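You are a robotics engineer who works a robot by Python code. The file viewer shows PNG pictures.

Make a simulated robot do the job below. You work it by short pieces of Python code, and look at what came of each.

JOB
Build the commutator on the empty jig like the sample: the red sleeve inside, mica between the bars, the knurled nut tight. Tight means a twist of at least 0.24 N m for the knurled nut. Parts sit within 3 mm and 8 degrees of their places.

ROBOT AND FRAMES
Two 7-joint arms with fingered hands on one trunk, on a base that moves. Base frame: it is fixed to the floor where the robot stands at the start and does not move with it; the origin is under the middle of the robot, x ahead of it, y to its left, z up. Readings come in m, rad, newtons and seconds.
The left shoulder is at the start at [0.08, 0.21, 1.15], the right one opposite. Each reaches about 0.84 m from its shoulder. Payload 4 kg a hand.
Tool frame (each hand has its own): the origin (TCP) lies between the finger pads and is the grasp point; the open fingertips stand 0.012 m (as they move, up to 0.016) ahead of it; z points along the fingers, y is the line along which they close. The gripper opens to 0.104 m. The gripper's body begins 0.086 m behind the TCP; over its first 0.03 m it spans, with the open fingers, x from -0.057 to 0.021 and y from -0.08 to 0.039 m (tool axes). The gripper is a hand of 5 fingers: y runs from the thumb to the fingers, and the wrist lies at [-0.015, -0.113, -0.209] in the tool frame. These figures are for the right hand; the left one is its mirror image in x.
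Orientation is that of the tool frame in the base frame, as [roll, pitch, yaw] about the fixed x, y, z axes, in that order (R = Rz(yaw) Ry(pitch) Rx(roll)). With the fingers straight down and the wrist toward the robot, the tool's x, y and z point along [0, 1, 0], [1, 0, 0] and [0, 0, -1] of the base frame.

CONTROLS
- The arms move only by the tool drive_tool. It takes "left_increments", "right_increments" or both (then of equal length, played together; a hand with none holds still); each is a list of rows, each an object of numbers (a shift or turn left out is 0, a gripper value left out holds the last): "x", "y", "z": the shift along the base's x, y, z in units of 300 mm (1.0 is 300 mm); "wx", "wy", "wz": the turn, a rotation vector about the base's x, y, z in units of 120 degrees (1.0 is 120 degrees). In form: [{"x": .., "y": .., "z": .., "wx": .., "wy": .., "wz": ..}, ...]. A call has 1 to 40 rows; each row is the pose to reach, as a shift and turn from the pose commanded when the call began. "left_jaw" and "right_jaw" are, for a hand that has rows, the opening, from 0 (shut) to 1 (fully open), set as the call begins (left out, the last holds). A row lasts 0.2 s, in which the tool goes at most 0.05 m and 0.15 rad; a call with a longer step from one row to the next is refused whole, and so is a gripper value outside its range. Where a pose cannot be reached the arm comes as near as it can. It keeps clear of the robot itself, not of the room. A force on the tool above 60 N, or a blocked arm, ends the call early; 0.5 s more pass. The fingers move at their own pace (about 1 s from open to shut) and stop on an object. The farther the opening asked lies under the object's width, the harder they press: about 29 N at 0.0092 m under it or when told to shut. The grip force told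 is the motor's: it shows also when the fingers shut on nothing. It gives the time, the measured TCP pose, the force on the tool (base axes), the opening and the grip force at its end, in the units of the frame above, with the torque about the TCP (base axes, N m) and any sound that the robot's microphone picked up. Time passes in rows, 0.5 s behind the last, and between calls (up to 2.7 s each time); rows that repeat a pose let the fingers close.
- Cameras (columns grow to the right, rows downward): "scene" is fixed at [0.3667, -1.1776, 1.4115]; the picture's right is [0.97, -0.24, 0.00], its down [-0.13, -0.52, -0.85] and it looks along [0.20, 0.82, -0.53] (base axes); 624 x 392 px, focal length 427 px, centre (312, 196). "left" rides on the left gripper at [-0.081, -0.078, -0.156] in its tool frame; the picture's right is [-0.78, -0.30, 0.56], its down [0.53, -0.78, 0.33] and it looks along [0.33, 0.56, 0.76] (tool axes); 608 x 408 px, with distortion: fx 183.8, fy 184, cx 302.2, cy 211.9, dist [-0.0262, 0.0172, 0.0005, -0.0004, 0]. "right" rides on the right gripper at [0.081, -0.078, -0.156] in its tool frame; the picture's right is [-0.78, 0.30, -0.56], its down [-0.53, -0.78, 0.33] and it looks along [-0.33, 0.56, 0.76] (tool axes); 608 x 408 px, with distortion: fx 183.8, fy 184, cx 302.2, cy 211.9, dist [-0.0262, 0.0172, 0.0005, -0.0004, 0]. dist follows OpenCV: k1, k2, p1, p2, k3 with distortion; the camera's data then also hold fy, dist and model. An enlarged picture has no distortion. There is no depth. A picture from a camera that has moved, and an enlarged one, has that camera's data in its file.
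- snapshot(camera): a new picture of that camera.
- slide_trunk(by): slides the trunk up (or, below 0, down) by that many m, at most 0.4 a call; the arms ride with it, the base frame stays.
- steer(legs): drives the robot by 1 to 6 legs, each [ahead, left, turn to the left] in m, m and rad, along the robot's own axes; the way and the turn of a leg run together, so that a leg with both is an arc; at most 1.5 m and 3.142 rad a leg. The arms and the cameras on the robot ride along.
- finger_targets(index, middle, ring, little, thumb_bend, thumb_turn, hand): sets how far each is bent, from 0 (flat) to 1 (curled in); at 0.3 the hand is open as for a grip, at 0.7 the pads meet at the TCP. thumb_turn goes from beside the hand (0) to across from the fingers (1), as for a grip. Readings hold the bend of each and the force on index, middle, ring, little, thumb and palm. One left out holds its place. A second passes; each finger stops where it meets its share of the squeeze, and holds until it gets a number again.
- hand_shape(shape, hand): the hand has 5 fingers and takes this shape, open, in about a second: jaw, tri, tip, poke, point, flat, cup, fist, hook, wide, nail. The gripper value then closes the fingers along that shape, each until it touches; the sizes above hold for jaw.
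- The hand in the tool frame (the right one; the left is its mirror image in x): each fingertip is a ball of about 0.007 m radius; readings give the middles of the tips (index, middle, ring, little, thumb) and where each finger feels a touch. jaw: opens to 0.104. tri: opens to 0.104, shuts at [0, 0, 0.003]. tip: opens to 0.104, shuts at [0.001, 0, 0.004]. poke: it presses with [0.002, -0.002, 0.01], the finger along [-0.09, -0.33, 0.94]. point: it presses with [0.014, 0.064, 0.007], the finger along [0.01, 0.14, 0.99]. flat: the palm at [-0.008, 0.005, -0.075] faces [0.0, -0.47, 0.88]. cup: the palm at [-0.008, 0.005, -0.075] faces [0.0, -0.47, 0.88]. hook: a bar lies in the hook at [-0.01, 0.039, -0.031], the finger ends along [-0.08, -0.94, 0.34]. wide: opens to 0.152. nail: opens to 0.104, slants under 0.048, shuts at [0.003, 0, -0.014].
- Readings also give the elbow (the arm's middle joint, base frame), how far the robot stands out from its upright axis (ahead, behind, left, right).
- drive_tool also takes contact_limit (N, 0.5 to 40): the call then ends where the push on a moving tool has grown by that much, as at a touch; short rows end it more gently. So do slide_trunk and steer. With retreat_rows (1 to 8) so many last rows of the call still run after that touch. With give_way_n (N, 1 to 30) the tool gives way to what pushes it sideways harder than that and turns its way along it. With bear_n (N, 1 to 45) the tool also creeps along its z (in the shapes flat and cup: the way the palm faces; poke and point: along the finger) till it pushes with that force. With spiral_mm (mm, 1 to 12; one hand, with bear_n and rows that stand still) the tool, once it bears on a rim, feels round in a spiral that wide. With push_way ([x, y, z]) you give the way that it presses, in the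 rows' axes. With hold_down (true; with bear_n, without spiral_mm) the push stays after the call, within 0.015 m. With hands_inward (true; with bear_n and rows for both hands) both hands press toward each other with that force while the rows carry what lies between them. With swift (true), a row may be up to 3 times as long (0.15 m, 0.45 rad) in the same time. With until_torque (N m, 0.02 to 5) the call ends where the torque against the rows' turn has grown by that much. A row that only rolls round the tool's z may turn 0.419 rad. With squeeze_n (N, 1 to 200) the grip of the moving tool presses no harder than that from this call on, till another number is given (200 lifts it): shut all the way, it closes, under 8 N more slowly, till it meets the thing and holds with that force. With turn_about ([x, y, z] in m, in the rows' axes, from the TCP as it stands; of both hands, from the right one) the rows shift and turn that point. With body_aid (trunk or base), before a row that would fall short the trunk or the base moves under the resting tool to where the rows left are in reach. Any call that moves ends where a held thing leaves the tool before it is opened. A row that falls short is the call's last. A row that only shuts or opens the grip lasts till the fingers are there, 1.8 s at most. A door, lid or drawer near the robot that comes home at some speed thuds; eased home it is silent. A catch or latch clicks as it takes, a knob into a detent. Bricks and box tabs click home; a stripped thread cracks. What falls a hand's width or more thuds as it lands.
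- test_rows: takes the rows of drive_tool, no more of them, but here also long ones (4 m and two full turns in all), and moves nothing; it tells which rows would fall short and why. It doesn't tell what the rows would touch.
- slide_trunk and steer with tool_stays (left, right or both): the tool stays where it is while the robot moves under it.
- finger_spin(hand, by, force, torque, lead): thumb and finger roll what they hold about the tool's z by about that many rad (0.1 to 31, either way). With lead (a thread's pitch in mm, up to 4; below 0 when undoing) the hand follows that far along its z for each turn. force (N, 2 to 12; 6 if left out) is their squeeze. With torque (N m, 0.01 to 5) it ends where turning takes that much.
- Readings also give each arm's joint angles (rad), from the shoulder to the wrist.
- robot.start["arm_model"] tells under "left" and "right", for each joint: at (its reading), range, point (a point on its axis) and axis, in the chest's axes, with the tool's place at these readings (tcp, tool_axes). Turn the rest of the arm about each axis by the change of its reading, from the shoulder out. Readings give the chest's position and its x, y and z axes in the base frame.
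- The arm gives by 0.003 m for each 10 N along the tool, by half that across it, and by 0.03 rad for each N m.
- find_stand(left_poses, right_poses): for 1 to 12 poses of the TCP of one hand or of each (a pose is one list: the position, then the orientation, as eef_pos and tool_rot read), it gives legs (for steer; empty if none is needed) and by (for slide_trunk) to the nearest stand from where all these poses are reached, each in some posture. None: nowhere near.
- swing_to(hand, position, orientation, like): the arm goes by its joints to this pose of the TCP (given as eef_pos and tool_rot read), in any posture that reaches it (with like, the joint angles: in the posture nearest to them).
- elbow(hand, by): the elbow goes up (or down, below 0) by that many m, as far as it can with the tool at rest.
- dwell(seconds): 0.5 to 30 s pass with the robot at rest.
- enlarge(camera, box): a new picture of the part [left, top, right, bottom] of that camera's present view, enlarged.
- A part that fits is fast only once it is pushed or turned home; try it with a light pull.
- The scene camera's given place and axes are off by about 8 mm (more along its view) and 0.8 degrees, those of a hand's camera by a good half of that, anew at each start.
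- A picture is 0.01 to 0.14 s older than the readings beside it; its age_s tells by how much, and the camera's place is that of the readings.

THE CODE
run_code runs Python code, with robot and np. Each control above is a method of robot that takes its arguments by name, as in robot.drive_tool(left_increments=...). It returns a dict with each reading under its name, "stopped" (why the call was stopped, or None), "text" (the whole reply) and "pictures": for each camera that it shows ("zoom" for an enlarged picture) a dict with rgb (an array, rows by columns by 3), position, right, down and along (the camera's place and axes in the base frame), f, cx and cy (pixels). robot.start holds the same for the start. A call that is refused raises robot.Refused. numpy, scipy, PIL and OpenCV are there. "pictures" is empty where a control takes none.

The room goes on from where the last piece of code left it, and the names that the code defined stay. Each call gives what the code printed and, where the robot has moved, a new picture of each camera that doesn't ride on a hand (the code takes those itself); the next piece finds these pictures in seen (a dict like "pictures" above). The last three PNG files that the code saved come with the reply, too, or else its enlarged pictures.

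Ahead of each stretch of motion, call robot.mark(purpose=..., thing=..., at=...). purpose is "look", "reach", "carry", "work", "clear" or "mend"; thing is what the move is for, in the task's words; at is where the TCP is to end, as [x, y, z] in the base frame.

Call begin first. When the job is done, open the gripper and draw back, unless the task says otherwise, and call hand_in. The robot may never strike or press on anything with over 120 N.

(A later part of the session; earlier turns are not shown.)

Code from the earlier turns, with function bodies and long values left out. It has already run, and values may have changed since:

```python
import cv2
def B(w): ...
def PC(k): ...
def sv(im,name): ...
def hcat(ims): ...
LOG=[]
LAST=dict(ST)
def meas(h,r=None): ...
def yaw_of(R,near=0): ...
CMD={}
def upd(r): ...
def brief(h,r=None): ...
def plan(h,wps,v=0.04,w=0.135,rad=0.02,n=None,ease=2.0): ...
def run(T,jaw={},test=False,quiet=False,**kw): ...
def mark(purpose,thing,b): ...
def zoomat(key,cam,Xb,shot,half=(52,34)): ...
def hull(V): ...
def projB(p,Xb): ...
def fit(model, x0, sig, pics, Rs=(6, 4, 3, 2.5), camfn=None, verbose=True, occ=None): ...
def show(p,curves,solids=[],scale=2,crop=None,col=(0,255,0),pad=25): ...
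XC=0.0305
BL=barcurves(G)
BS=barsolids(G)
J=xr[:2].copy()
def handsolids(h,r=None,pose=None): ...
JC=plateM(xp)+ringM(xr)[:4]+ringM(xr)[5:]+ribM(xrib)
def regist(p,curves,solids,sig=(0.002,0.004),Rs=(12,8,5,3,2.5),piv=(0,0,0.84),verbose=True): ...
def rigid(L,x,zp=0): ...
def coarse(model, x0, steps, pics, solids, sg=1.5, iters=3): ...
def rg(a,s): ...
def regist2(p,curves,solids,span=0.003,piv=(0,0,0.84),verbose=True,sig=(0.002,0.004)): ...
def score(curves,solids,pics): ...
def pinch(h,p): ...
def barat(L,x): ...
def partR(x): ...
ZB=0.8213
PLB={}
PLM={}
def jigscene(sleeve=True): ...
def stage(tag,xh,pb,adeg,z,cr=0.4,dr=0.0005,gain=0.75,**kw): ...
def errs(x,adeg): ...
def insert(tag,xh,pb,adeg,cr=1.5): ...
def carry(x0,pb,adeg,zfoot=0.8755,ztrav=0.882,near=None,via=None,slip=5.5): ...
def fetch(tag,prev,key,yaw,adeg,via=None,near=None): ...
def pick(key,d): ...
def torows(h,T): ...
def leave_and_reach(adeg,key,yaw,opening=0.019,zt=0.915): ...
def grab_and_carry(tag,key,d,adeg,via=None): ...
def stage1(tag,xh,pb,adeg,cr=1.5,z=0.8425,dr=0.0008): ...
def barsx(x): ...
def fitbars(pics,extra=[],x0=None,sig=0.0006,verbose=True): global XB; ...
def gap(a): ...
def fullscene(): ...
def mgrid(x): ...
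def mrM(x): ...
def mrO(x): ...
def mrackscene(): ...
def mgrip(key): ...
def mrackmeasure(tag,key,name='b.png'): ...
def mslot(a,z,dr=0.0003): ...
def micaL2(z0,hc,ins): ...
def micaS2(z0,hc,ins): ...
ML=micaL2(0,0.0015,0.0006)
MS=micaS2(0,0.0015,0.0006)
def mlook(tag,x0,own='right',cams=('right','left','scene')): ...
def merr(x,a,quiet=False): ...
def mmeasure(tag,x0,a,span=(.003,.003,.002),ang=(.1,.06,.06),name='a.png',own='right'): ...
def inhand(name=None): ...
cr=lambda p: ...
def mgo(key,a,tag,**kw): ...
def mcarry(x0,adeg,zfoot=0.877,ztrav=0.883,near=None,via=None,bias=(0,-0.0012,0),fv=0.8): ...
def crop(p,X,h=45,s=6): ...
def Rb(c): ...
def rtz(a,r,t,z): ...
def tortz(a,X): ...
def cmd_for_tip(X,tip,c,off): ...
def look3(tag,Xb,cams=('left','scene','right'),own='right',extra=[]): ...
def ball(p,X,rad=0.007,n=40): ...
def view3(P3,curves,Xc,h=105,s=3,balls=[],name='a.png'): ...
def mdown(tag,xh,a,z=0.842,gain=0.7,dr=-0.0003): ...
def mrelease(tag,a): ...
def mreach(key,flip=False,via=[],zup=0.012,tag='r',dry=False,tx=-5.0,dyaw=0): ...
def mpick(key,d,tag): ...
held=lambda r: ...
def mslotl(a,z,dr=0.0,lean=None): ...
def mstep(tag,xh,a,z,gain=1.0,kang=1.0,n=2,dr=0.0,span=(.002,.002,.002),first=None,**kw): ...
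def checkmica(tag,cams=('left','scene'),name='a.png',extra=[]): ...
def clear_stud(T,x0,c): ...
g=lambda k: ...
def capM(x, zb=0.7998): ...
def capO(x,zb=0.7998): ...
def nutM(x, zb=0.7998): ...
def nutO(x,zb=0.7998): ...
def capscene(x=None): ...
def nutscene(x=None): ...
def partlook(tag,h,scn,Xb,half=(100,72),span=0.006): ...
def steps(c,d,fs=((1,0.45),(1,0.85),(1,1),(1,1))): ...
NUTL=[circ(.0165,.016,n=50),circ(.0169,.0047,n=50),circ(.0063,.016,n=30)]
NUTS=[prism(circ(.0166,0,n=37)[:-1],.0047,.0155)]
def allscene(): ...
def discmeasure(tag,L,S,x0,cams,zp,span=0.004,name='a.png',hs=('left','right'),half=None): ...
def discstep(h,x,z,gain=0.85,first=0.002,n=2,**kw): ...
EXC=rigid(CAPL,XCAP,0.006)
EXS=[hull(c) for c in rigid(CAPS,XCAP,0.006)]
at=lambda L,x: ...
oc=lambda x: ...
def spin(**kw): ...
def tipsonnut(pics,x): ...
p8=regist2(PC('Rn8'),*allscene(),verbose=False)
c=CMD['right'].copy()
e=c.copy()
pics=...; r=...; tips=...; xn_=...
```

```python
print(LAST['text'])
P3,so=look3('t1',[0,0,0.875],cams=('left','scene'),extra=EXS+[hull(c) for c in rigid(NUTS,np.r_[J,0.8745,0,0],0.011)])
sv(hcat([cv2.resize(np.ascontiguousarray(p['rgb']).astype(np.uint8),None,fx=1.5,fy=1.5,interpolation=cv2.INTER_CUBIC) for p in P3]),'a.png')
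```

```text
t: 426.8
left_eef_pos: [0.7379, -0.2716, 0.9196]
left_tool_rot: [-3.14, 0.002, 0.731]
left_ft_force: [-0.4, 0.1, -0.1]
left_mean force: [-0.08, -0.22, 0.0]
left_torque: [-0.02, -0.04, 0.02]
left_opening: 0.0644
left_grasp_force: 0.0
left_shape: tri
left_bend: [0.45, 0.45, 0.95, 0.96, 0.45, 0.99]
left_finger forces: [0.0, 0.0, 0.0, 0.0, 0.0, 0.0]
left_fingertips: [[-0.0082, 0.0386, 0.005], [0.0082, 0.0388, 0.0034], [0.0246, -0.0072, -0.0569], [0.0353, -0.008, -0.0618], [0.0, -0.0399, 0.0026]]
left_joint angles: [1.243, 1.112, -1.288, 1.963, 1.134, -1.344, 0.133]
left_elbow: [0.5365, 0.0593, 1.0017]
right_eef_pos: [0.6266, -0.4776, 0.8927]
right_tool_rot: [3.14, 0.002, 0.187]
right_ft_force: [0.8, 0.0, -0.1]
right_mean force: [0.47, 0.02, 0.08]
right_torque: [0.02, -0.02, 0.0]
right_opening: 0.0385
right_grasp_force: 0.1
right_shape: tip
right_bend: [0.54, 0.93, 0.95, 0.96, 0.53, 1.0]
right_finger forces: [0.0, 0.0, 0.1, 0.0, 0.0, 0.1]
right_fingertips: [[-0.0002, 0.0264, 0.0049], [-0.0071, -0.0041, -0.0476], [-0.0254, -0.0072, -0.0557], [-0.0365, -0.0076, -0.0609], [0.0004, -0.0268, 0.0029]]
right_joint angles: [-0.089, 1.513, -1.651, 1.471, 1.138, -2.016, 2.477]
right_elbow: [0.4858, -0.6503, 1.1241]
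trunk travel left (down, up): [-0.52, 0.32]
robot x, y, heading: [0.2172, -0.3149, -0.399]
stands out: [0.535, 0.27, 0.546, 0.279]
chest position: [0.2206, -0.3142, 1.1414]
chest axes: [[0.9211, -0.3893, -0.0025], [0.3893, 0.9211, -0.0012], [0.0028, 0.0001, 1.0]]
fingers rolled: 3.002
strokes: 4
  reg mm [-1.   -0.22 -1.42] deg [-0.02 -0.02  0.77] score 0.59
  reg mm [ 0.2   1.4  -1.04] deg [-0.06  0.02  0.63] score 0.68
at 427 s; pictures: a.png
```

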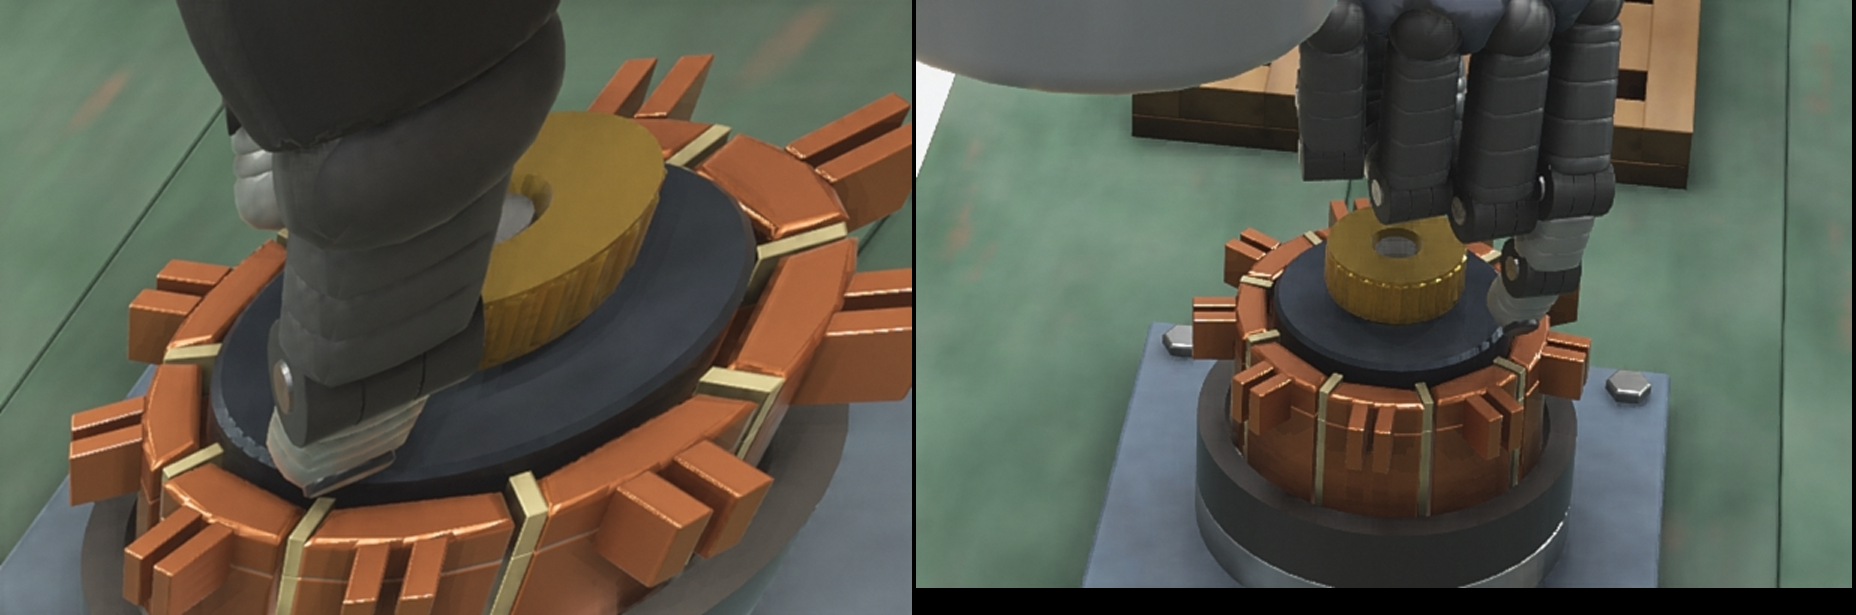

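```python
c=CMD['right'].copy();print(c)
e=np.array([J[0]+0.0005,J[1]-0.0008,0.917,np.radians(40),0,0])
T=plan('right',[[c[0]-0.003,c[1]-0.002,c[2]+0.018,c[3]+0.15],e],v=0.02,w=0.145,rad=0.008)
tr=run({'right':T},test=True);print(tr,len(T))
if tr==['every row is in reach']:
    mark('mend','knurled nut',e-[0,0,0.028,0,0,0])
    r=run({'right':T})
    r=upd(robot.hand_shape(shape='tri',hand='right'));brief('right');print(r['right_fingertips'])
    xn_,pics=discmeasure('t2',NUTL,NUTS,np.r_[J,0.8745,0,0],('right','left','scene'),0.011,span=0.002,half=(60,42))
    tcp,tips=tipsonnut(pics,xn_)
```

```text
[ 0.0155  0.0094  0.8927 -0.9815  0.      0.    ]
['every row is in reach'] 13
t=429.8 right: at [ 0.0003 -0.0003  0.9145] yaw 40.0 | meas-cmd mm [-0.3 -0.9 -2.5] rot deg [ 0.09 -0.11  0.04] | F [ 0.4 -0.2 -0.8] T [-0.01 -0.01  0.03] open 0.0384 grip 0.0 ff [0.0, 0.0, 0.0, 0.0, 0.1, 0.0] stopped None
    {"right joints allow a turn about the tool's z of": [2.443, -3.491]}
t=430.7 right: at [ 0.     -0.0004  0.9143] yaw 40.0 | meas-cmd mm [-0.6 -1.  -2.7] rot deg [ 0.21 -0.23  0.04] | F [0.2 0.1 0.5] T [-0.02  0.01 -0.02] open 0.0945 grip 0.0 ff [0.0, 0.0, 0.0, 0.0, 0.1, 0.1] stopped None
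[[0.0077, 0.0582, 0.0023], [-0.0093, 0.0539, 0.0045], [-0.0254, -0.0072, -0.0557], [-0.0365, -0.0076, -0.0609], [-0.0003, -0.0596, 0.0021]]
  reg Rt2 [-0.7  1.1 -0.8] 0.58;  reg Lt2 [-0.7 -0.7 -2. ] 0.48;  reg St2 [ 0.1  1.3 -1. ] 0.7;
  bottom centre - J [0.07 0.06] z 0.8744 tilt deg [0.2 0.1] sd [0.05 0.05 0.06] [0.2 0.3] score [np.float64(0.84), np.float64(0.78), np.float64(0.83)]
tcp [0.0011 0.0004 0.9134] tcp-J in tool [-1.4  0.1] tips above nut bottom [36.7 36.9]
at 434 s; pictures: scene, a.png
```

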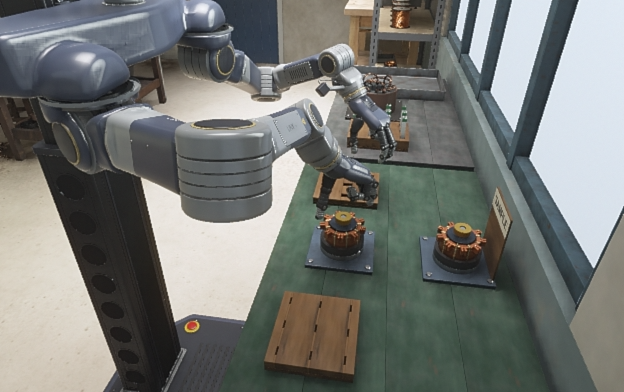

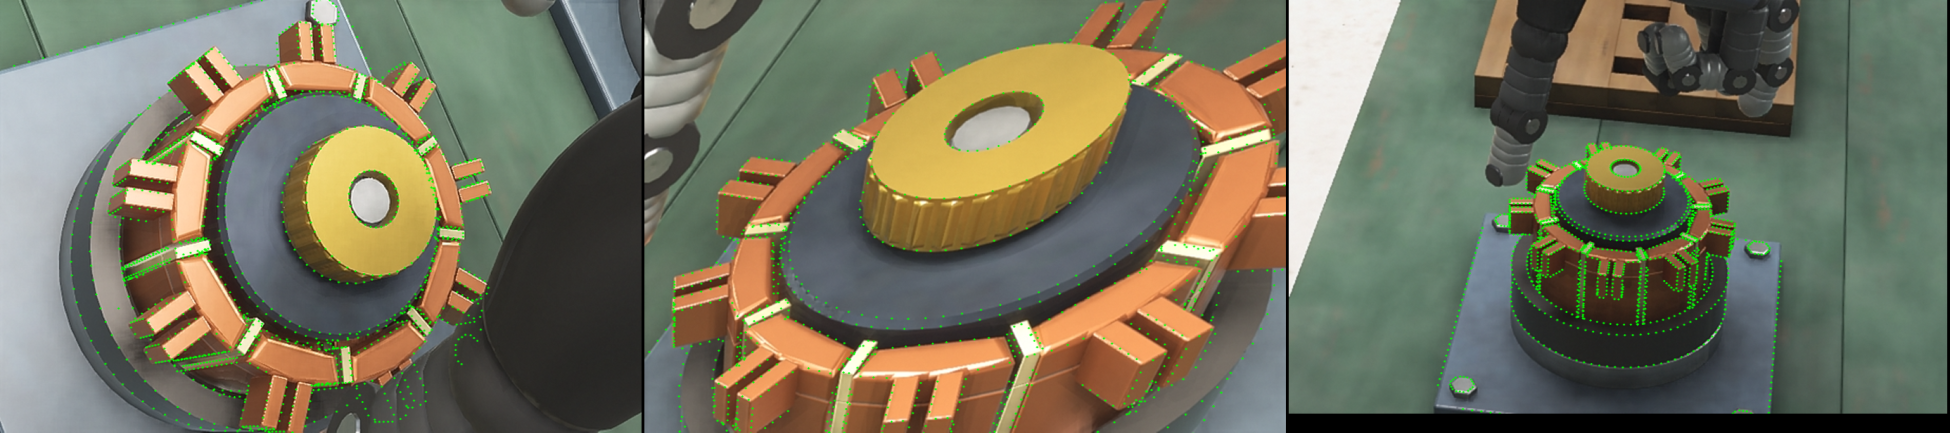

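```python
def survey(tag,cams=('right','left','scene'),name='a.png'):
    cu,so=allscene();nut=[hull(c) for c in rigid(NUTS,xn_,0.011)];so=so+EXS+nut+handsolids('right');P=[]
    fixed=list(JC)+rigid(NUTL[::2],np.r_[J,xn_[2],0,0],0.011)
    for cm in cams:
        k=cm[0].upper()+tag;zoomat(k,cm,[0,0,0.845],k,(60,40) if cm=='scene' else (96,68) if cm=='left' else (90,64))
        p=regist2(PC(k),cu+EXC,so,span=0.005,piv=(0,0,0.85),verbose=False);p=regist(p,fixed,so,sig=(0.001,0.01),Rs=(6,4,3,2.5),piv=(0,0,0.85),verbose=False);P.append(p);print(k,(p['reg'][:3]*1000).round(2),np.degrees(p['reg'][3:]).round(2),round(score(fixed,so,[p]),2))
    out={}
    for D,L,S,nm,zn in((PLB,BL,BS,'bar',ZB),(PLM,ML,MS,'mica',0.8265)):
        for a in sorted(D):
            x0=D.pop(a);s2=jigscene()[1]+EXS+nut+handsolids('right');oc=lambda x:s2+[hull(c) for c in barat(S,x)]
            x=coarse(lambda x:barat(L,x),x0,[rg(.001,.0005),rg(.001,.0005),[0],rg(.03,.03),[0],[0]],P,oc(x0),sg=1)
            x,sd=fit(lambda x:barat(L,x),x,[.0008,.0008,.0006,.03,.012,.012],P,Rs=(4,3,2.5),occ=oc,verbose=False);D[a]=x
            q=tortz(a,x[:3]);print(f' {nm} {a:3d}: dr {(q[0]-XC)*1000:5.1f} dt {q[1]*1000:5.1f} dz {(q[2]-zn)*1000:5.1f} yaw {(np.degrees(x[3])-a+180)%360-180:5.1f} tilt {np.degrees(x[4]):5.1f} {np.degrees(x[5]):5.1f} score {score(barat(L,x),oc(x),P):.2f}')
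    cu,so=allscene();so=so+EXS+nut+handsolids('right')
    im=hcat([show(p,cu+EXC,so,1.5) for p in P]);sv(cv2.resize(im,None,fx=1950/im.shape[1],fy=1950/im.shape[1],interpolation=cv2.INTER_AREA),name);return P
PLB0=dict(PLB);PLM0=dict(PLM)
P=survey('t3')
```

```text
Rt3 [-0.14  0.02  0.24] [-0.02 -0.08 -0.4 ] 0.86
Lt3 [-0.1   0.3   0.28] [-0.25  0.12 -0.82] 0.88
St3 [ 0.   -0.54  0.31] [ 0.12  0.04 -0.65] 0.79
 bar  30: dr   0.3 dt  -0.6 dz  -0.1 yaw   0.1 tilt  -0.1   0.3 score 0.71
 bar  70: dr   0.5 dt  -0.3 dz  -0.1 yaw  -0.4 tilt  -0.1   0.2 score 0.81
 bar 110: dr   0.3 dt  -0.3 dz  -0.2 yaw  -1.7 tilt   0.4  -0.3 score 0.80
 bar 150: dr   0.4 dt  -0.8 dz  -0.1 yaw  -0.1 tilt  -0.1   0.3 score 0.77
 bar 190: dr   0.6 dt  -0.3 dz  -0.2 yaw  -1.2 tilt   0.0  -0.3 score 0.76
 bar 230: dr   0.0 dt  -0.4 dz  -0.1 yaw   0.1 tilt  -0.1   0.1 score 0.79
 bar 270: dr   0.5 dt  -0.4 dz   0.1 yaw  -1.1 tilt  -0.1   0.1 score 0.70
 bar 310: dr  -0.2 dt  -0.0 dz  -0.1 yaw  -1.3 tilt  -0.3   0.1 score 0.72
 bar 350: dr   0.4 dt  -0.5 dz  -0.0 yaw   2.4 tilt   0.0   0.4 score 0.75
 mica  10: dr  -0.4 dt  -0.3 dz  -0.1 yaw  -0.6 tilt   0.0  -0.1 score 0.71
 mica  50: dr  -0.5 dt   0.4 dz   0.0 yaw  -0.0 tilt  -0.2  -0.5 score 0.89
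 mica  90: dr  -0.0 dt  -0.2 dz  -0.1 yaw   1.7 tilt   0.5   0.2 score 0.80
 mica 130: dr   0.3 dt   0.1 dz   0.0 yaw  -1.8 tilt   0.1  -0.1 score 0.85
 mica 170: dr   0.6 dt  -0.3 dz   0.1 yaw   2.7 tilt   0.2   0.1 score 0.77
 mica 210: dr  -0.4 dt  -1.2 dz   0.0 yaw   3.0 tilt   0.2  -0.2 score 0.72
 mica 250: dr  -0.0 dt  -0.1 dz   0.1 yaw   1.7 tilt  -0.2  -0.3 score 0.78
 mica 290: dr  -0.5 dt  -1.1 dz   0.0 yaw   1.7 tilt   0.0   0.0 score 0.81
 mica 330: dr   0.4 dt  -0.3 dz   0.0 yaw   1.5 tilt   0.1  -0.2 score 0.91
at 439 s; pictures: a.png
```

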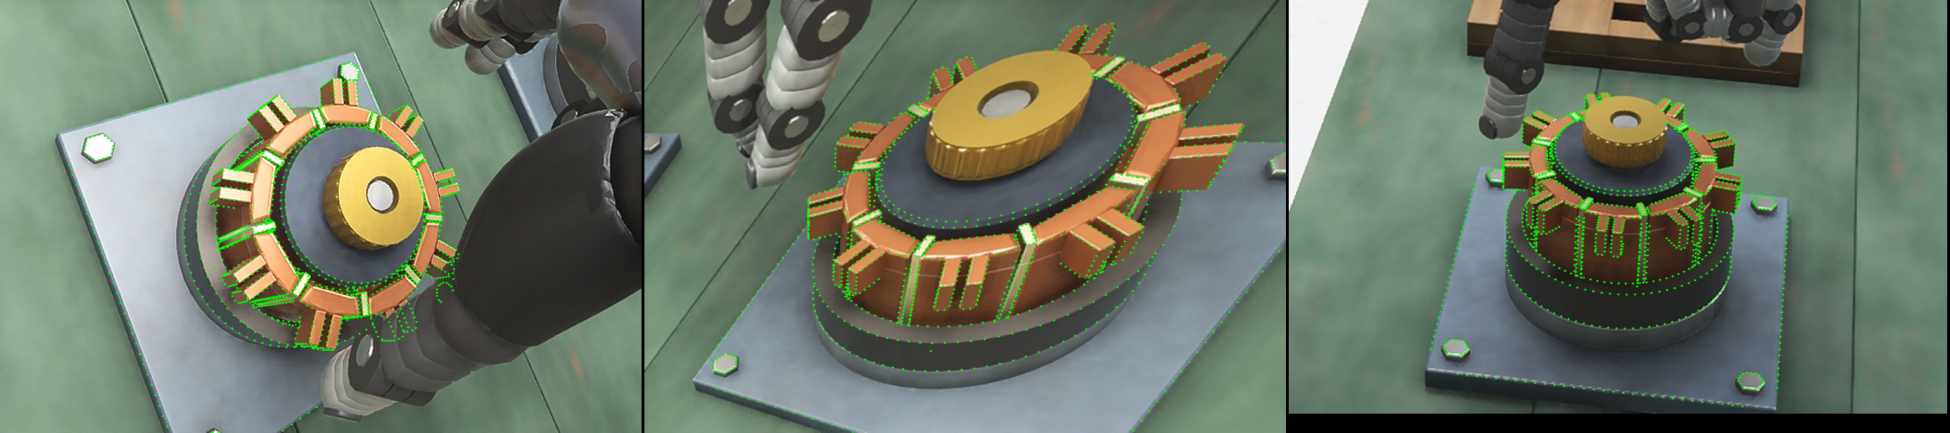

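```python
c=CMD['right'].copy();e=c.copy();e[:2]+=0.6*(J-tcp[:2]);e[2]=0.8908
T=np.array([c+(e-c)*f for f in(0.2,0.5,0.8,0.95,1,1)])
mark('reach','knurled nut',e)
r=run({'right':T},jaw={'right':0.044},contact_limit=3);print(r['right_fingertips'])
xn_,pics=discmeasure('t4',NUTL,NUTS,np.r_[J,0.8744,0,0],('right','left','scene'),0.011,span=0.002,half=(52,36))
tcp,tips=tipsonnut(pics,xn_)
```

```text
t=440.9 right: at [-0.0011  0.0014  0.8899] yaw 40.0 | meas-cmd mm [-1.1  0.2 -0.9] rot deg [ 0.21 -0.23  0.04] | F [ 0.5  0.9 -0.4] T [0. 0. 0.] open 0.0441 grip 0.0 ff [0.0, 0.1, 0.0, 0.1, 0.1, 0.0] stopped None
    {"right joints allow a turn about the tool's z of": [2.269, -0.349]}
[[0.0091, 0.0292, 0.0042], [-0.0093, 0.0288, 0.0044], [-0.0254, -0.0072, -0.0557], [-0.037, -0.0077, -0.0615], [-0.0002, -0.0294, 0.0029]]
  reg Rt4 [-1.  -0.4 -2.3] 0.64;  reg Lt4 [-1.2  0.6 -0.6] 0.56;  reg St4 [ 0.1  1.  -0.8] 0.76;
  bottom centre - J [ 0.03 -0.02] z 0.8744 tilt deg [-0.   0.2] sd [0.04 0.04 0.05] [0.2 0.2] score [np.float64(0.83), np.float64(0.79), np.float64(0.82)]
tcp [0.0004 0.0018 0.8874] tcp-J in tool [0.1 0.5] tips above nut bottom [ 8.8 10.1]
at 441 s; pictures: scene, a.png
```

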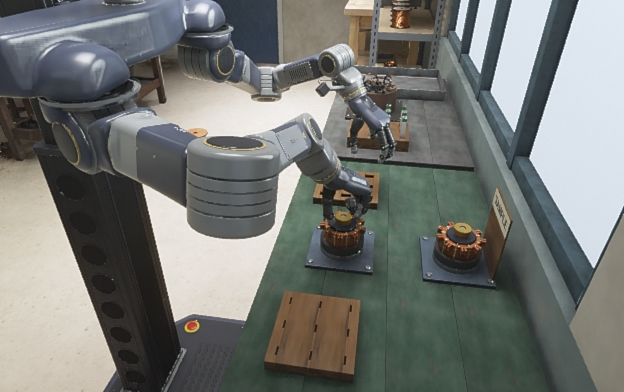

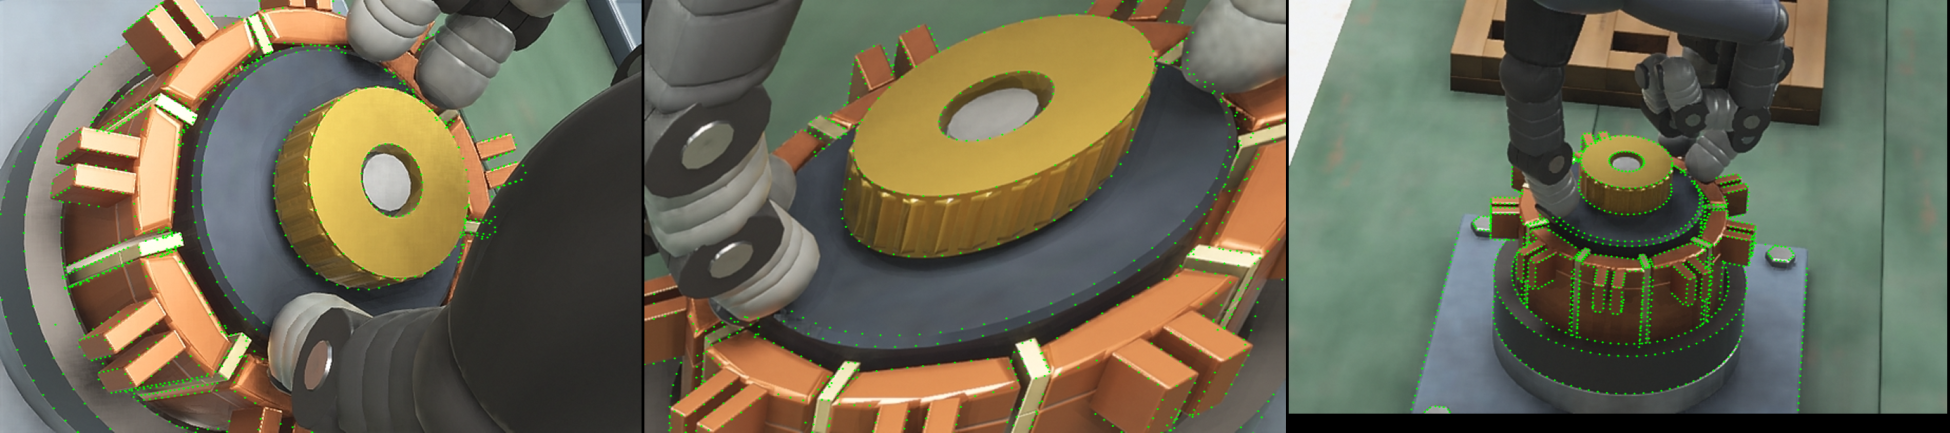

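```python
c=CMD['right'].copy();e=c.copy();e[2]+=0.0016
mark('work','knurled nut',e)
r=run({'right':np.array([e,e,e,e])},jaw={'right':0.016},squeeze_n=20);print(r['right_fingertips'])
xn_,pics=discmeasure('t5',NUTL,NUTS,np.r_[J,0.8744,0,0],('right','left','scene'),0.011,span=0.002,half=(52,36))
tcp,tips=tipsonnut(pics,xn_)
```

```text
t=442.2 right: at [-0.0009  0.0007  0.8919] yaw 40.0 | meas-cmd mm [-0.9 -0.4 -0.5] rot deg [ 0.09 -0.17  0.04] | F [-1.6 -1.2 -0.1] T [ 0.03 -0.03  0.06] open 0.0258 grip 19.8 ff [8.1, 7.5, 0.1, 0.0, 16.8, 0.0] stopped None
    {'left_mean force': [-0.2, 0.16, 0.18], 'right_mean force': [-1.14, -0.17, -0.09], 'right_touch': [[0.0075, 0.0141, 0.0041], [-0.0069, 0.0154, 0.0028], None, None, [0.0003, -0.0163, 0.0024]], "right joints allow a turn about the tool's z of": [2.269, -3.491]}
[[0.0083, 0.019, 0.004], [-0.0093, 0.0184, 0.0033], [-0.0245, -0.0066, -0.0607], [-0.0363, -0.0078, -0.0668], [-0.0012, -0.0201, 0.0028]]
  reg Rt5 [-1.   0.1 -1.1] 0.64;  reg Lt5 [-1.2  0.6 -0.7] 0.57;  reg St5 [ 0.   0.6 -0.5] 0.76;
  bottom centre - J [ 0.04 -0.09] z 0.8744 tilt deg [-0.2  0.1] sd [0.05 0.05 0.06] [0.3 0.3] score [np.float64(0.85), np.float64(0.81), np.float64(0.83)]
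tcp [-0.0006  0.0012  0.889 ] tcp-J in tool [ 0.4 -0.6] tips above nut bottom [10.7 11.9]
at 445 s; pictures: scene, a.png
```

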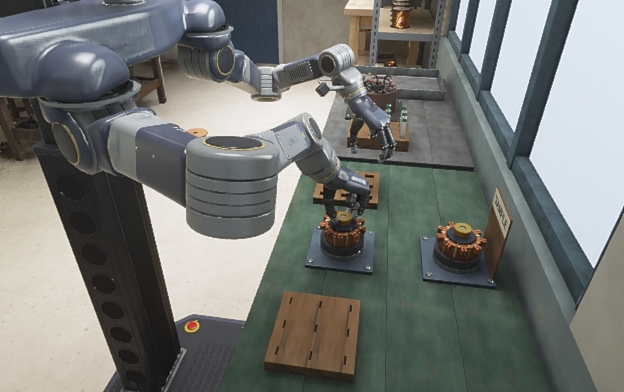

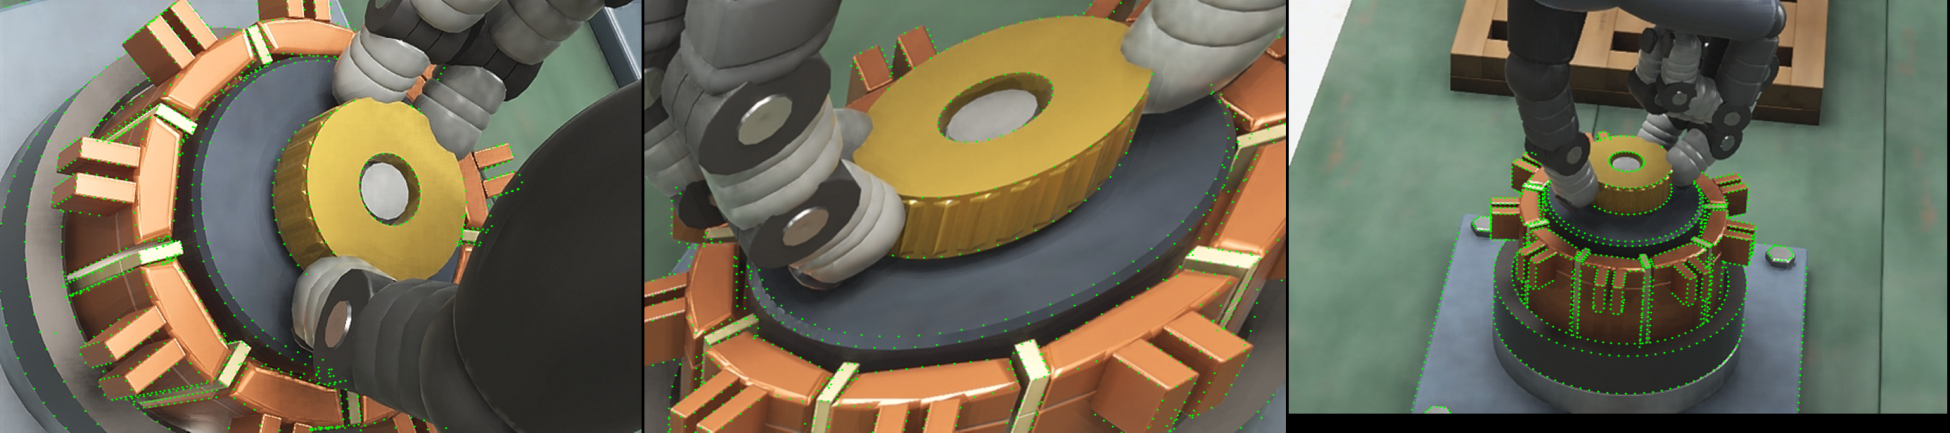

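```python
def knurl(tag,cam='left'):
    k=cam[0].upper()+tag;zoomat(k,cam,[0,0.0014,0.884],k,(34,24) if cam!='scene' else (52,34))
    cu=rigid(NUTL,np.r_[J,0.8744,0,0],0.011);so=[hull(c) for c in rigid(NUTS,np.r_[J,0.8744,0,0],0.011)]+handsolids('right')
    p=regist2(PC(k),cu+EXC,so+EXS,span=0.003,piv=(0,0,0.884),verbose=False,sig=(0.002,0.001))
    o=B(p['position']);a0=np.degrees(np.arctan2(o[1]-J[1],o[0]-J[0]));a0=round(a0/10)*10
    an=np.radians(np.arange(a0-60,a0+60,0.125));zs=np.arange(0.8915,0.878,-0.0001)
    A,Zz=np.meshgrid(an,zs);uv=projB(p,np.c_[J[0]+0.0168*np.cos(A).ravel(),J[1]+0.0168*np.sin(A).ravel(),Zz.ravel()])
    im=cv2.remap(np.ascontiguousarray(p['rgb']).astype(np.uint8),uv[:,0].reshape(A.shape).astype(np.float32),uv[:,1].reshape(A.shape).astype(np.float32),cv2.INTER_CUBIC)
    return np.clip(im*1.6,0,255).astype(np.uint8)
K=[knurl('u0')]
def twist(total,step=0.02,**kw):
    c=CMD['right'].copy();n=int(round(total/step));T=np.array([c-[0,0,0,step*(k+1),0,0] for k in range(n)])
    a=dict(kw);a['right_increments']=torows('right',T);r=upd(robot.drive_tool(**a))
    p,R=meas('right',r);c2=T[-1].copy()
    if r['stopped']:c2[3]=yaw_of(R,c[3])
    CMD['right']=c2;brief('right',r);print(r['right_fingertips']);return r
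r=twist(0.6,until_torque=0.30)
K.append(knurl('u1'));sv(np.vstack(K),'a.png')
```

```text
t=457.9 right: at [-0.0019  0.0055  0.8907] yaw 9.4 | meas-cmd mm [-2.   4.3 -1.7] rot deg [0.21 0.29 0.  ] | F [ 0.1  1.6 -0.5] T [-0.01  0.03  0.24] open 0.0243 grip 19.6 ff [8.3, 10.1, 0.0, 0.0, 16.2, 0.0] stopped stopped in row 30 (right hand): the torque grew by the amount asked; the commanded pose is now the measured one
    {'right_touch': [[0.0059, 0.0125, 0.0031], [-0.0091, 0.0173, 0.0034], None, None, [-0.0012, -0.0138, 0.0014]], "right joints allow a turn about the tool's z of": [1.745, -4.014], 'stopped in row 30 (right hand)': 'the torque grew by the amount asked; the commanded pose is now the measured one'}
[[0.0081, 0.0173, 0.0033], [-0.0087, 0.0212, 0.0033], [-0.0252, -0.0055, -0.0647], [-0.0377, -0.0046, -0.0714], [-0.0006, -0.0188, 0.0025]]
at 459 s; pictures: scene, a.png
```

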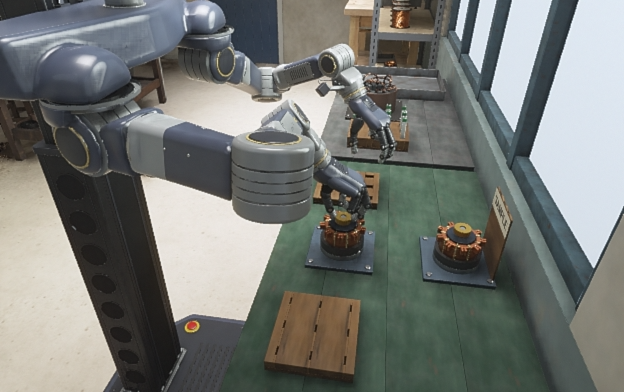

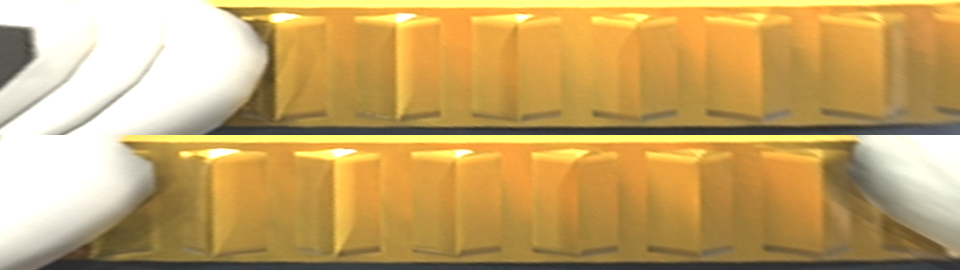

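```python
r=twist(0.30,step=0.025,until_torque=0.12)
K.append(knurl('u2'));sv(np.vstack(K),'a.png')
```

```text
t=461.8 right: at [-0.0018  0.0061  0.8907] yaw 4.8 | meas-cmd mm [-1.8  5.  -1.7] rot deg [-0.03  0.29  0.  ] | F [-0.8  1.5  0.8] T [ 0.03 -0.01  0.26] open 0.0243 grip 20.1 ff [6.3, 11.8, 0.1, 0.0, 17.0, 0.1] stopped stopped in row 5 (right hand): the torque grew by the amount asked; the commanded pose is now the measured one
    {'right_touch': [[0.0065, 0.0128, 0.0032], [-0.0102, 0.017, 0.0039], None, None, [-0.0016, -0.0139, 0.0013]], "right joints allow a turn about the tool's z of": [1.92, -4.014], 'stopped in row 5 (right hand)': 'the torque grew by the amount asked; the commanded pose is now the measured one'}
[[0.0087, 0.0158, 0.0033], [-0.0101, 0.0214, 0.0036], [-0.0252, -0.0055, -0.0647], [-0.0377, -0.0046, -0.0714], [-0.0006, -0.0188, 0.0025]]
at 462 s; pictures: scene, a.png
```

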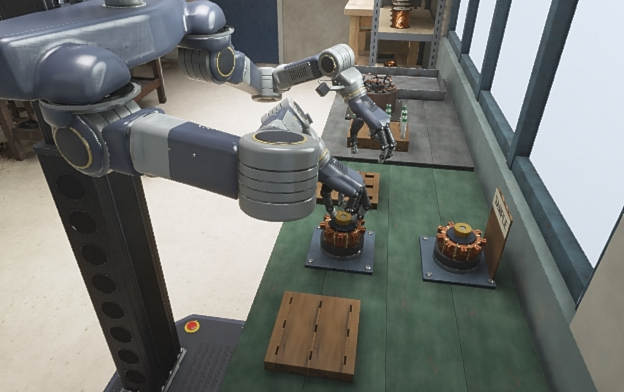

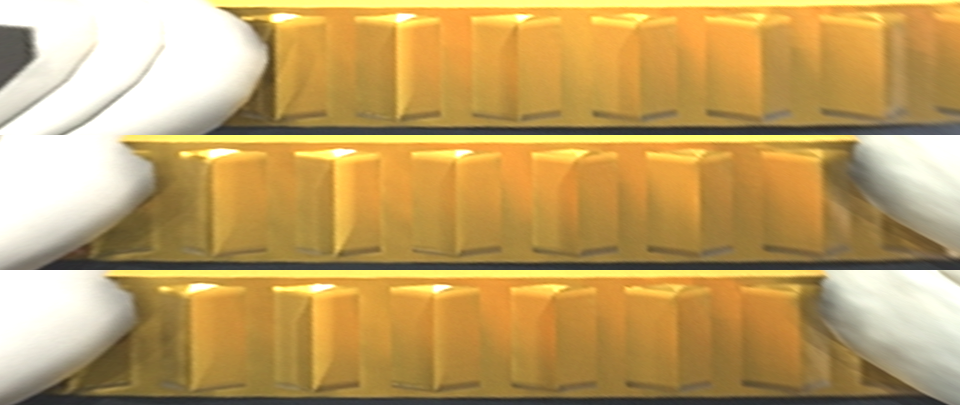

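```python
c=CMD['right'].copy();T=np.array([c-[0,0,0,a,0,0] for a in(0.025,0.05,0.05,0.05)])
r=run({'right':T});print(r['right_fingertips'])
K.append(knurl('u3'));sv(np.vstack(K[1:]),'a.png')
```

```text
t=466.1 right: at [-0.0022  0.0053  0.8914] yaw 2.1 | meas-cmd mm [-2.2  4.1 -1. ] rot deg [-0.09  0.17 -0.17] | F [-0.5  1.5  1.1] T [-0.02  0.    0.27] open 0.024 grip 20.0 ff [7.5, 12.4, 0.0, 0.0, 17.4, 0.0] stopped None
    {'left_mean force': [0.01, -0.22, -0.07], 'right_mean force': [0.57, 1.33, 1.1], 'right_touch': [[0.005, 0.0134, 0.0031], [-0.0088, 0.0168, 0.004], None, None, [-0.0011, -0.0135, 0.0028]], "right joints allow a turn about the tool's z of": [1.571, -1.047]}
[[0.0078, 0.0171, 0.0038], [-0.0097, 0.0203, 0.0039], [-0.0252, -0.0055, -0.0647], [-0.0377, -0.0046, -0.0714], [-0.0006, -0.0188, 0.0025]]
at 467 s; pictures: scene, a.png
```

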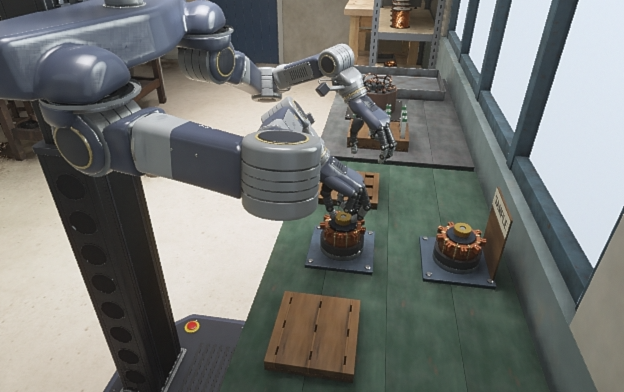

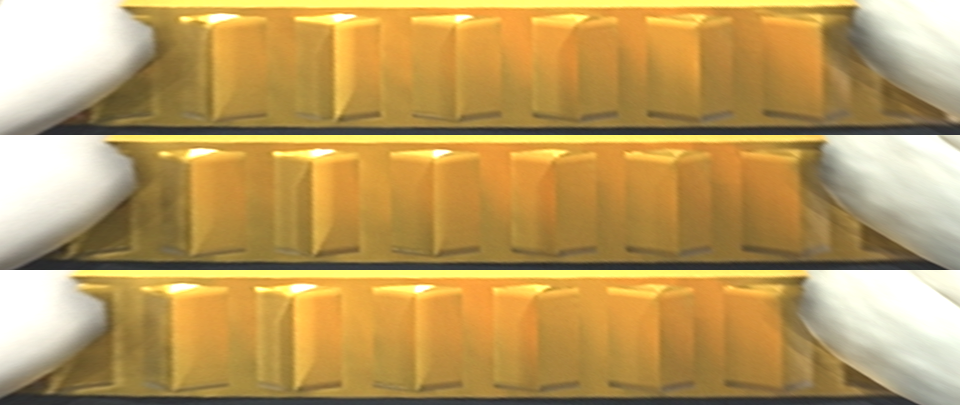

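```python
c=CMD['right'].copy();T=np.array([c-[0,0,0,a,0,0] for a in(0.03,0.065,0.10,0.135,0.17,0.2,0.2,0.2)])
r=upd(robot.drive_tool(right_increments=torows('right',T),until_torque=0.25));CMD['right']=T[-1].copy()
if r['stopped']:CMD['right'][3]=yaw_of(meas('right',r)[1],c[3])
brief('right',r);print(r['right_fingertips'])
K.append(knurl('u4'));sv(np.vstack(K[2:]),'a.png')
```

```text
t=468.3 right: at [-0.0003  0.0083  0.8917] yaw -9.4 | meas-cmd mm [-0.3  7.1 -0.7] rot deg [-0.32  0.63 -0.06] | F [ 4.8  9.  -0.1] T [ 0.03 -0.01  0.24] open 0.0244 grip 19.8 ff [4.2, 14.9, 0.1, 0.0, 14.0, 0.0] stopped None
    {'left_mean force': [0.35, -0.35, -0.04], 'right_mean force': [8.11, 5.74, 0.15], 'right_touch': [[0.0044, 0.0111, 0.0024], [-0.009, 0.0182, 0.0036], None, None, [0.0009, -0.0114, 0.0018]], "right joints allow a turn about the tool's z of": [1.396, -1.222]}
[[0.0078, 0.0142, 0.0026], [-0.0086, 0.0217, 0.0031], [-0.0252, -0.0055, -0.0647], [-0.0377, -0.0046, -0.0714], [0.0037, -0.0162, 0.002]]
at 469 s; pictures: scene, a.png
```

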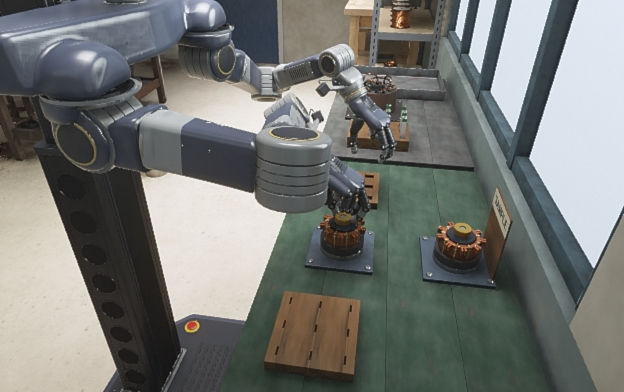

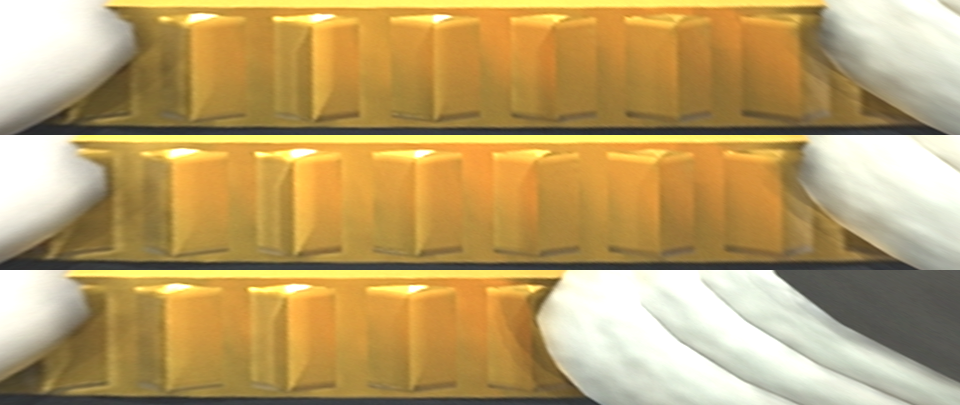

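```python
xn_,pics=discmeasure('t6',NUTL,NUTS,np.r_[J,0.8744,0,0],('right','left','scene'),0.011,span=0.002,half=(52,36))
tcp,tips=tipsonnut(pics,xn_)
for r in LOG[-5:]:print(r['t'],B(np.array(r['right_eef_pos'])).round(4),r['right_torque'],r['right_ft_force'],r['chest position'],r['right_joint angles'])
```

```text
reg Rt6 [-1.5  1.4 -1.9] 0.6;  reg Lt6 [-0.2 -0.8 -1.3] 0.49;  reg St6 [ 0.   1.1 -0.8] 0.69;
  bottom centre - J [-0.15  0.14] z 0.8743 tilt deg [0.2 0.3] sd [0.07 0.08 0.07] [0.3 0.5] score [np.float64(0.8), np.float64(0.77), np.float64(0.77)]
tcp [-0.0003  0.0093  0.8883] tcp-J in tool [ 7.7 -1.7] tips above nut bottom [11.4 12. ]
442.2 [-0.0009  0.0007  0.8919] [0.02, -0.04, 0.06] [-2.0, -0.5, -0.1] [0.221, -0.3163, 1.1482] [0.511, 1.656, -1.819, 1.977, 0.99, -0.895, 1.026]
457.9 [-0.0019  0.0055  0.8907] [0.0, 0.03, 0.24] [0.7, 1.4, -0.5] [0.2211, -0.3157, 1.1427] [0.309, 1.618, -1.775, 1.977, 0.873, -1.361, 1.644]
461.8 [-0.0018  0.0061  0.8907] [0.02, -0.02, 0.26] [-0.1, 1.7, 0.8] [0.2207, -0.3154, 1.1427] [0.272, 1.604, -1.768, 1.962, 0.871, -1.435, 1.723]
466.1 [-0.0022  0.0053  0.8914] [-0.02, 0.01, 0.27] [0.1, 1.6, 1.1] [0.2202, -0.314, 1.1438] [0.253, 1.599, -1.763, 1.951, 0.874, -1.473, 1.763]
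468.3 [-0.0003  0.0083  0.8917] [0.02, -0.02, 0.24] [7.9, 6.4, -0.1] [0.2209, -0.3143, 1.1495] [0.169, 1.562, -1.754, 1.895, 0.883, -1.62, 1.946]
at 469 s; pictures: a.png
```

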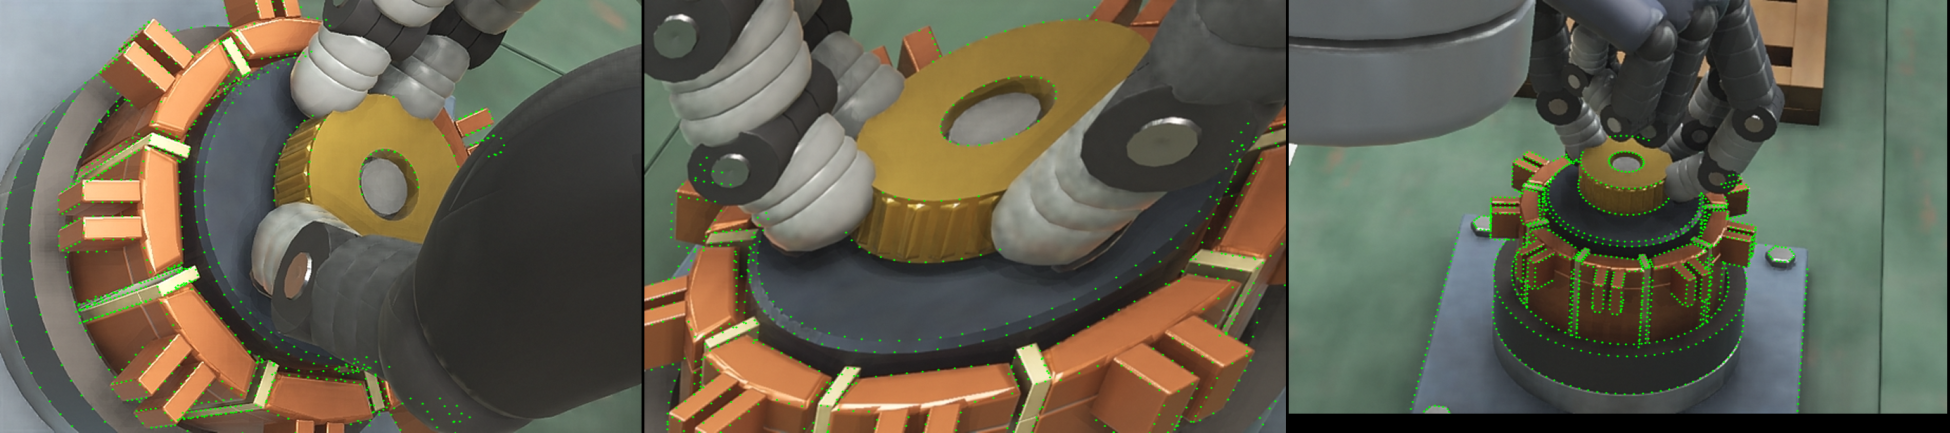

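```python
mark('mend','knurled nut',np.r_[J,0.889])
r=run({'right':CMD['right'][None]},jaw={'right':0.044},squeeze_n=200)
xn_,pics=discmeasure('t7',NUTL,NUTS,np.r_[J,0.8744,0,0],('right','left','scene'),0.011,span=0.002,half=(52,36),name=None)
tcp,tips=tipsonnut(pics,xn_)
c=CMD['right'].copy();e=c.copy();e[3]=np.radians(28);tg=np.r_[J,0.8888]+Rb(e)@[-0.0015,0,0];e[:3]+=(tg-tcp)*[0.9,0.9,0.7]
T=plan('right',[e],w=0.145);T=np.vstack([T,T[-1:]])
r=run({'right':T})
xn_,pics=discmeasure('t8',NUTL,NUTS,np.r_[J,0.8744,0,0],('right','left','scene'),0.011,span=0.002,half=(52,36))
tcp,tips=tipsonnut(pics,xn_)
```

```text
t=472.0 right: at [-0.0005  0.0102  0.8916] yaw -9.4 | meas-cmd mm [-0.5  9.1 -0.8] rot deg [-0.32  0.75 -0.11] | F [-0.5 -0.2 -0.5] T [ 0.   -0.01  0.01] open 0.0436 grip 0.0 ff [0.0, 0.0, 0.0, 0.0, 0.1, 0.0] stopped None
    {'left_mean force': [-0.13, -0.15, 0.02], 'right_mean force': [0.53, 0.52, 0.01], "right joints allow a turn about the tool's z of": [1.396, -1.222]}
  reg Rt7 [ 0.6  1.5 -1.1] 0.6;  reg Lt7 [-0.1 -0.8 -1.8] 0.5;  reg St7 [ 0.   0.8 -0.6] 0.68;
  bottom centre - J [-0.06  0.18] z 0.8744 tilt deg [0.3 0.2] sd [0.04 0.06 0.06] [0.2 0.3] score [np.float64(0.77), np.float64(0.73), np.float64(0.78)]
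tcp [0.0006 0.0104 0.889 ] tcp-J in tool [ 9. -1.] tips above nut bottom [10.8 11.5]
t=473.6 right: at [-0.0015 -0.003   0.8909] yaw 27.8 | meas-cmd mm [-1.7  5.2 -1.4] rot deg [0.03 0.52 0.24] | F [-0.3  0.2  0.4] T [0.   0.   0.01] open 0.0436 grip 0.0 ff [0.0, 0.1, 0.0, 0.1, 0.0, 0.0] stopped None
    {"right joints allow a turn about the tool's z of": [2.094, -0.524]}
  reg Rt8 [-1.   1.9 -1.8] 0.59;  reg Lt8 [-0.3 -0.6 -1.5] 0.51;  reg St8 [ 0.1  0.8 -0.5] 0.68;
  bottom centre - J [-0.01  0.11] z 0.8743 tilt deg [0.2 0.1] sd [0.04 0.05 0.05] [0.2 0.2] score [np.float64(0.86), np.float64(0.79), np.float64(0.83)]
tcp [-0.0012 -0.0039  0.8882] tcp-J in tool [-4.  -3.6] tips above nut bottom [10.  10.7]
at 474 s; pictures: scene, a.png
```

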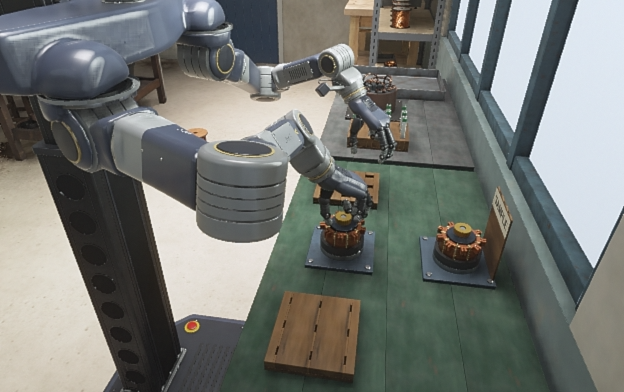

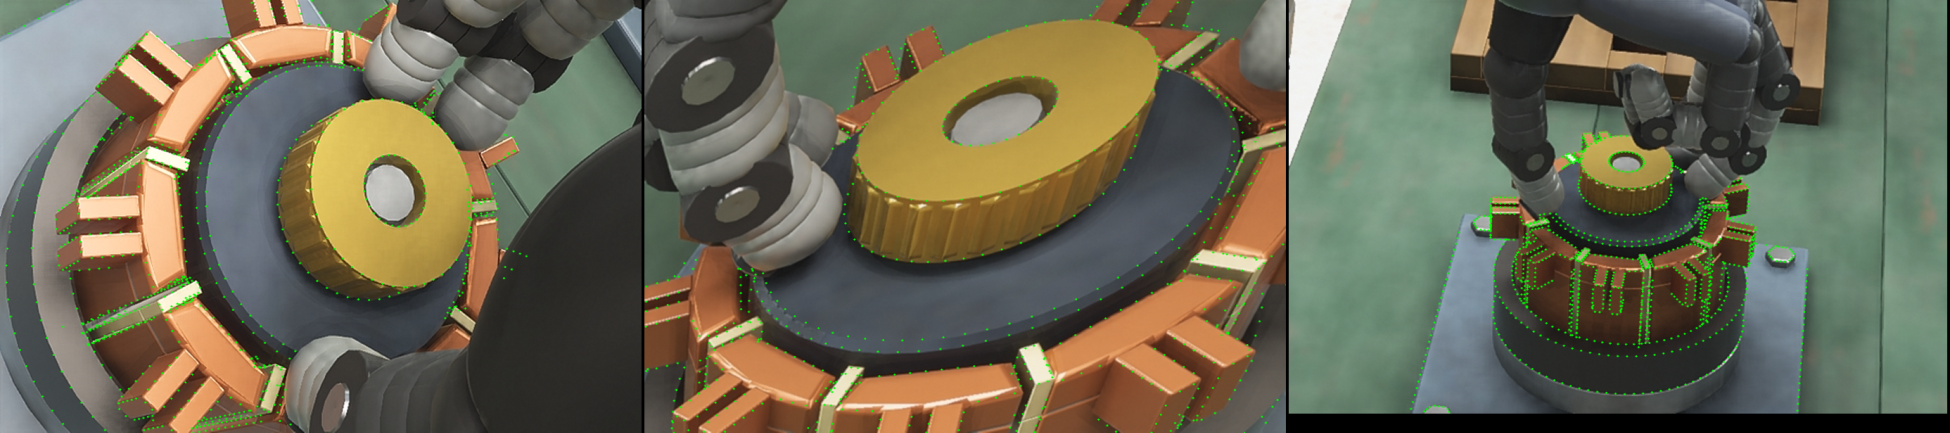

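```python
c=CMD['right'].copy();e=c.copy();tg=np.r_[J,0.8888]+Rb(e)@[-0.0012,0,0];e[:3]+=(tg-tcp)*[0.85,0.85,0.7]
r=run({'right':np.array([e,e])})
xn_,pics=discmeasure('t9',NUTL,NUTS,np.r_[J,0.8744,0,0],('right','left','scene'),0.011,span=0.002,half=(52,36))
tcp,tips=tipsonnut(pics,xn_)
c=CMD['right'].copy();print(run({'right':np.array([c-[0,0,0,0.05*(k+1),0,0] for k in range(12)])},test=True))
```

```text
t=474.2 right: at [-0.     -0.0011  0.8916] yaw 27.7 | meas-cmd mm [-1.9  3.5 -1.1] rot deg [-0.09  0.52  0.3 ] | F [-0.9 -0.4  1. ] T [-0.02  0.01 -0.02] open 0.0436 grip 0.1 ff [0.0, 0.0, 0.0, 0.1, 0.1, 0.1] stopped None
    {"right joints allow a turn about the tool's z of": [2.094, -0.524]}
  reg Rt9 [-0.9 -0.3 -1.2] 0.59;  reg Lt9 [-0.2 -0.6 -1.6] 0.51;  reg St9 [ 0.   1.1 -0.8] 0.7;
  bottom centre - J [-0.08  0.18] z 0.8744 tilt deg [0.2 0.2] sd [0.04 0.05 0.05] [0.2 0.2] score [np.float64(0.81), np.float64(0.77), np.float64(0.84)]
tcp [0.0006 0.0001 0.8891] tcp-J in tool [-1.3 -0.2] tips above nut bottom [10.9 11.6]
['every row is in reach']
at 474 s; pictures: scene, a.png
```

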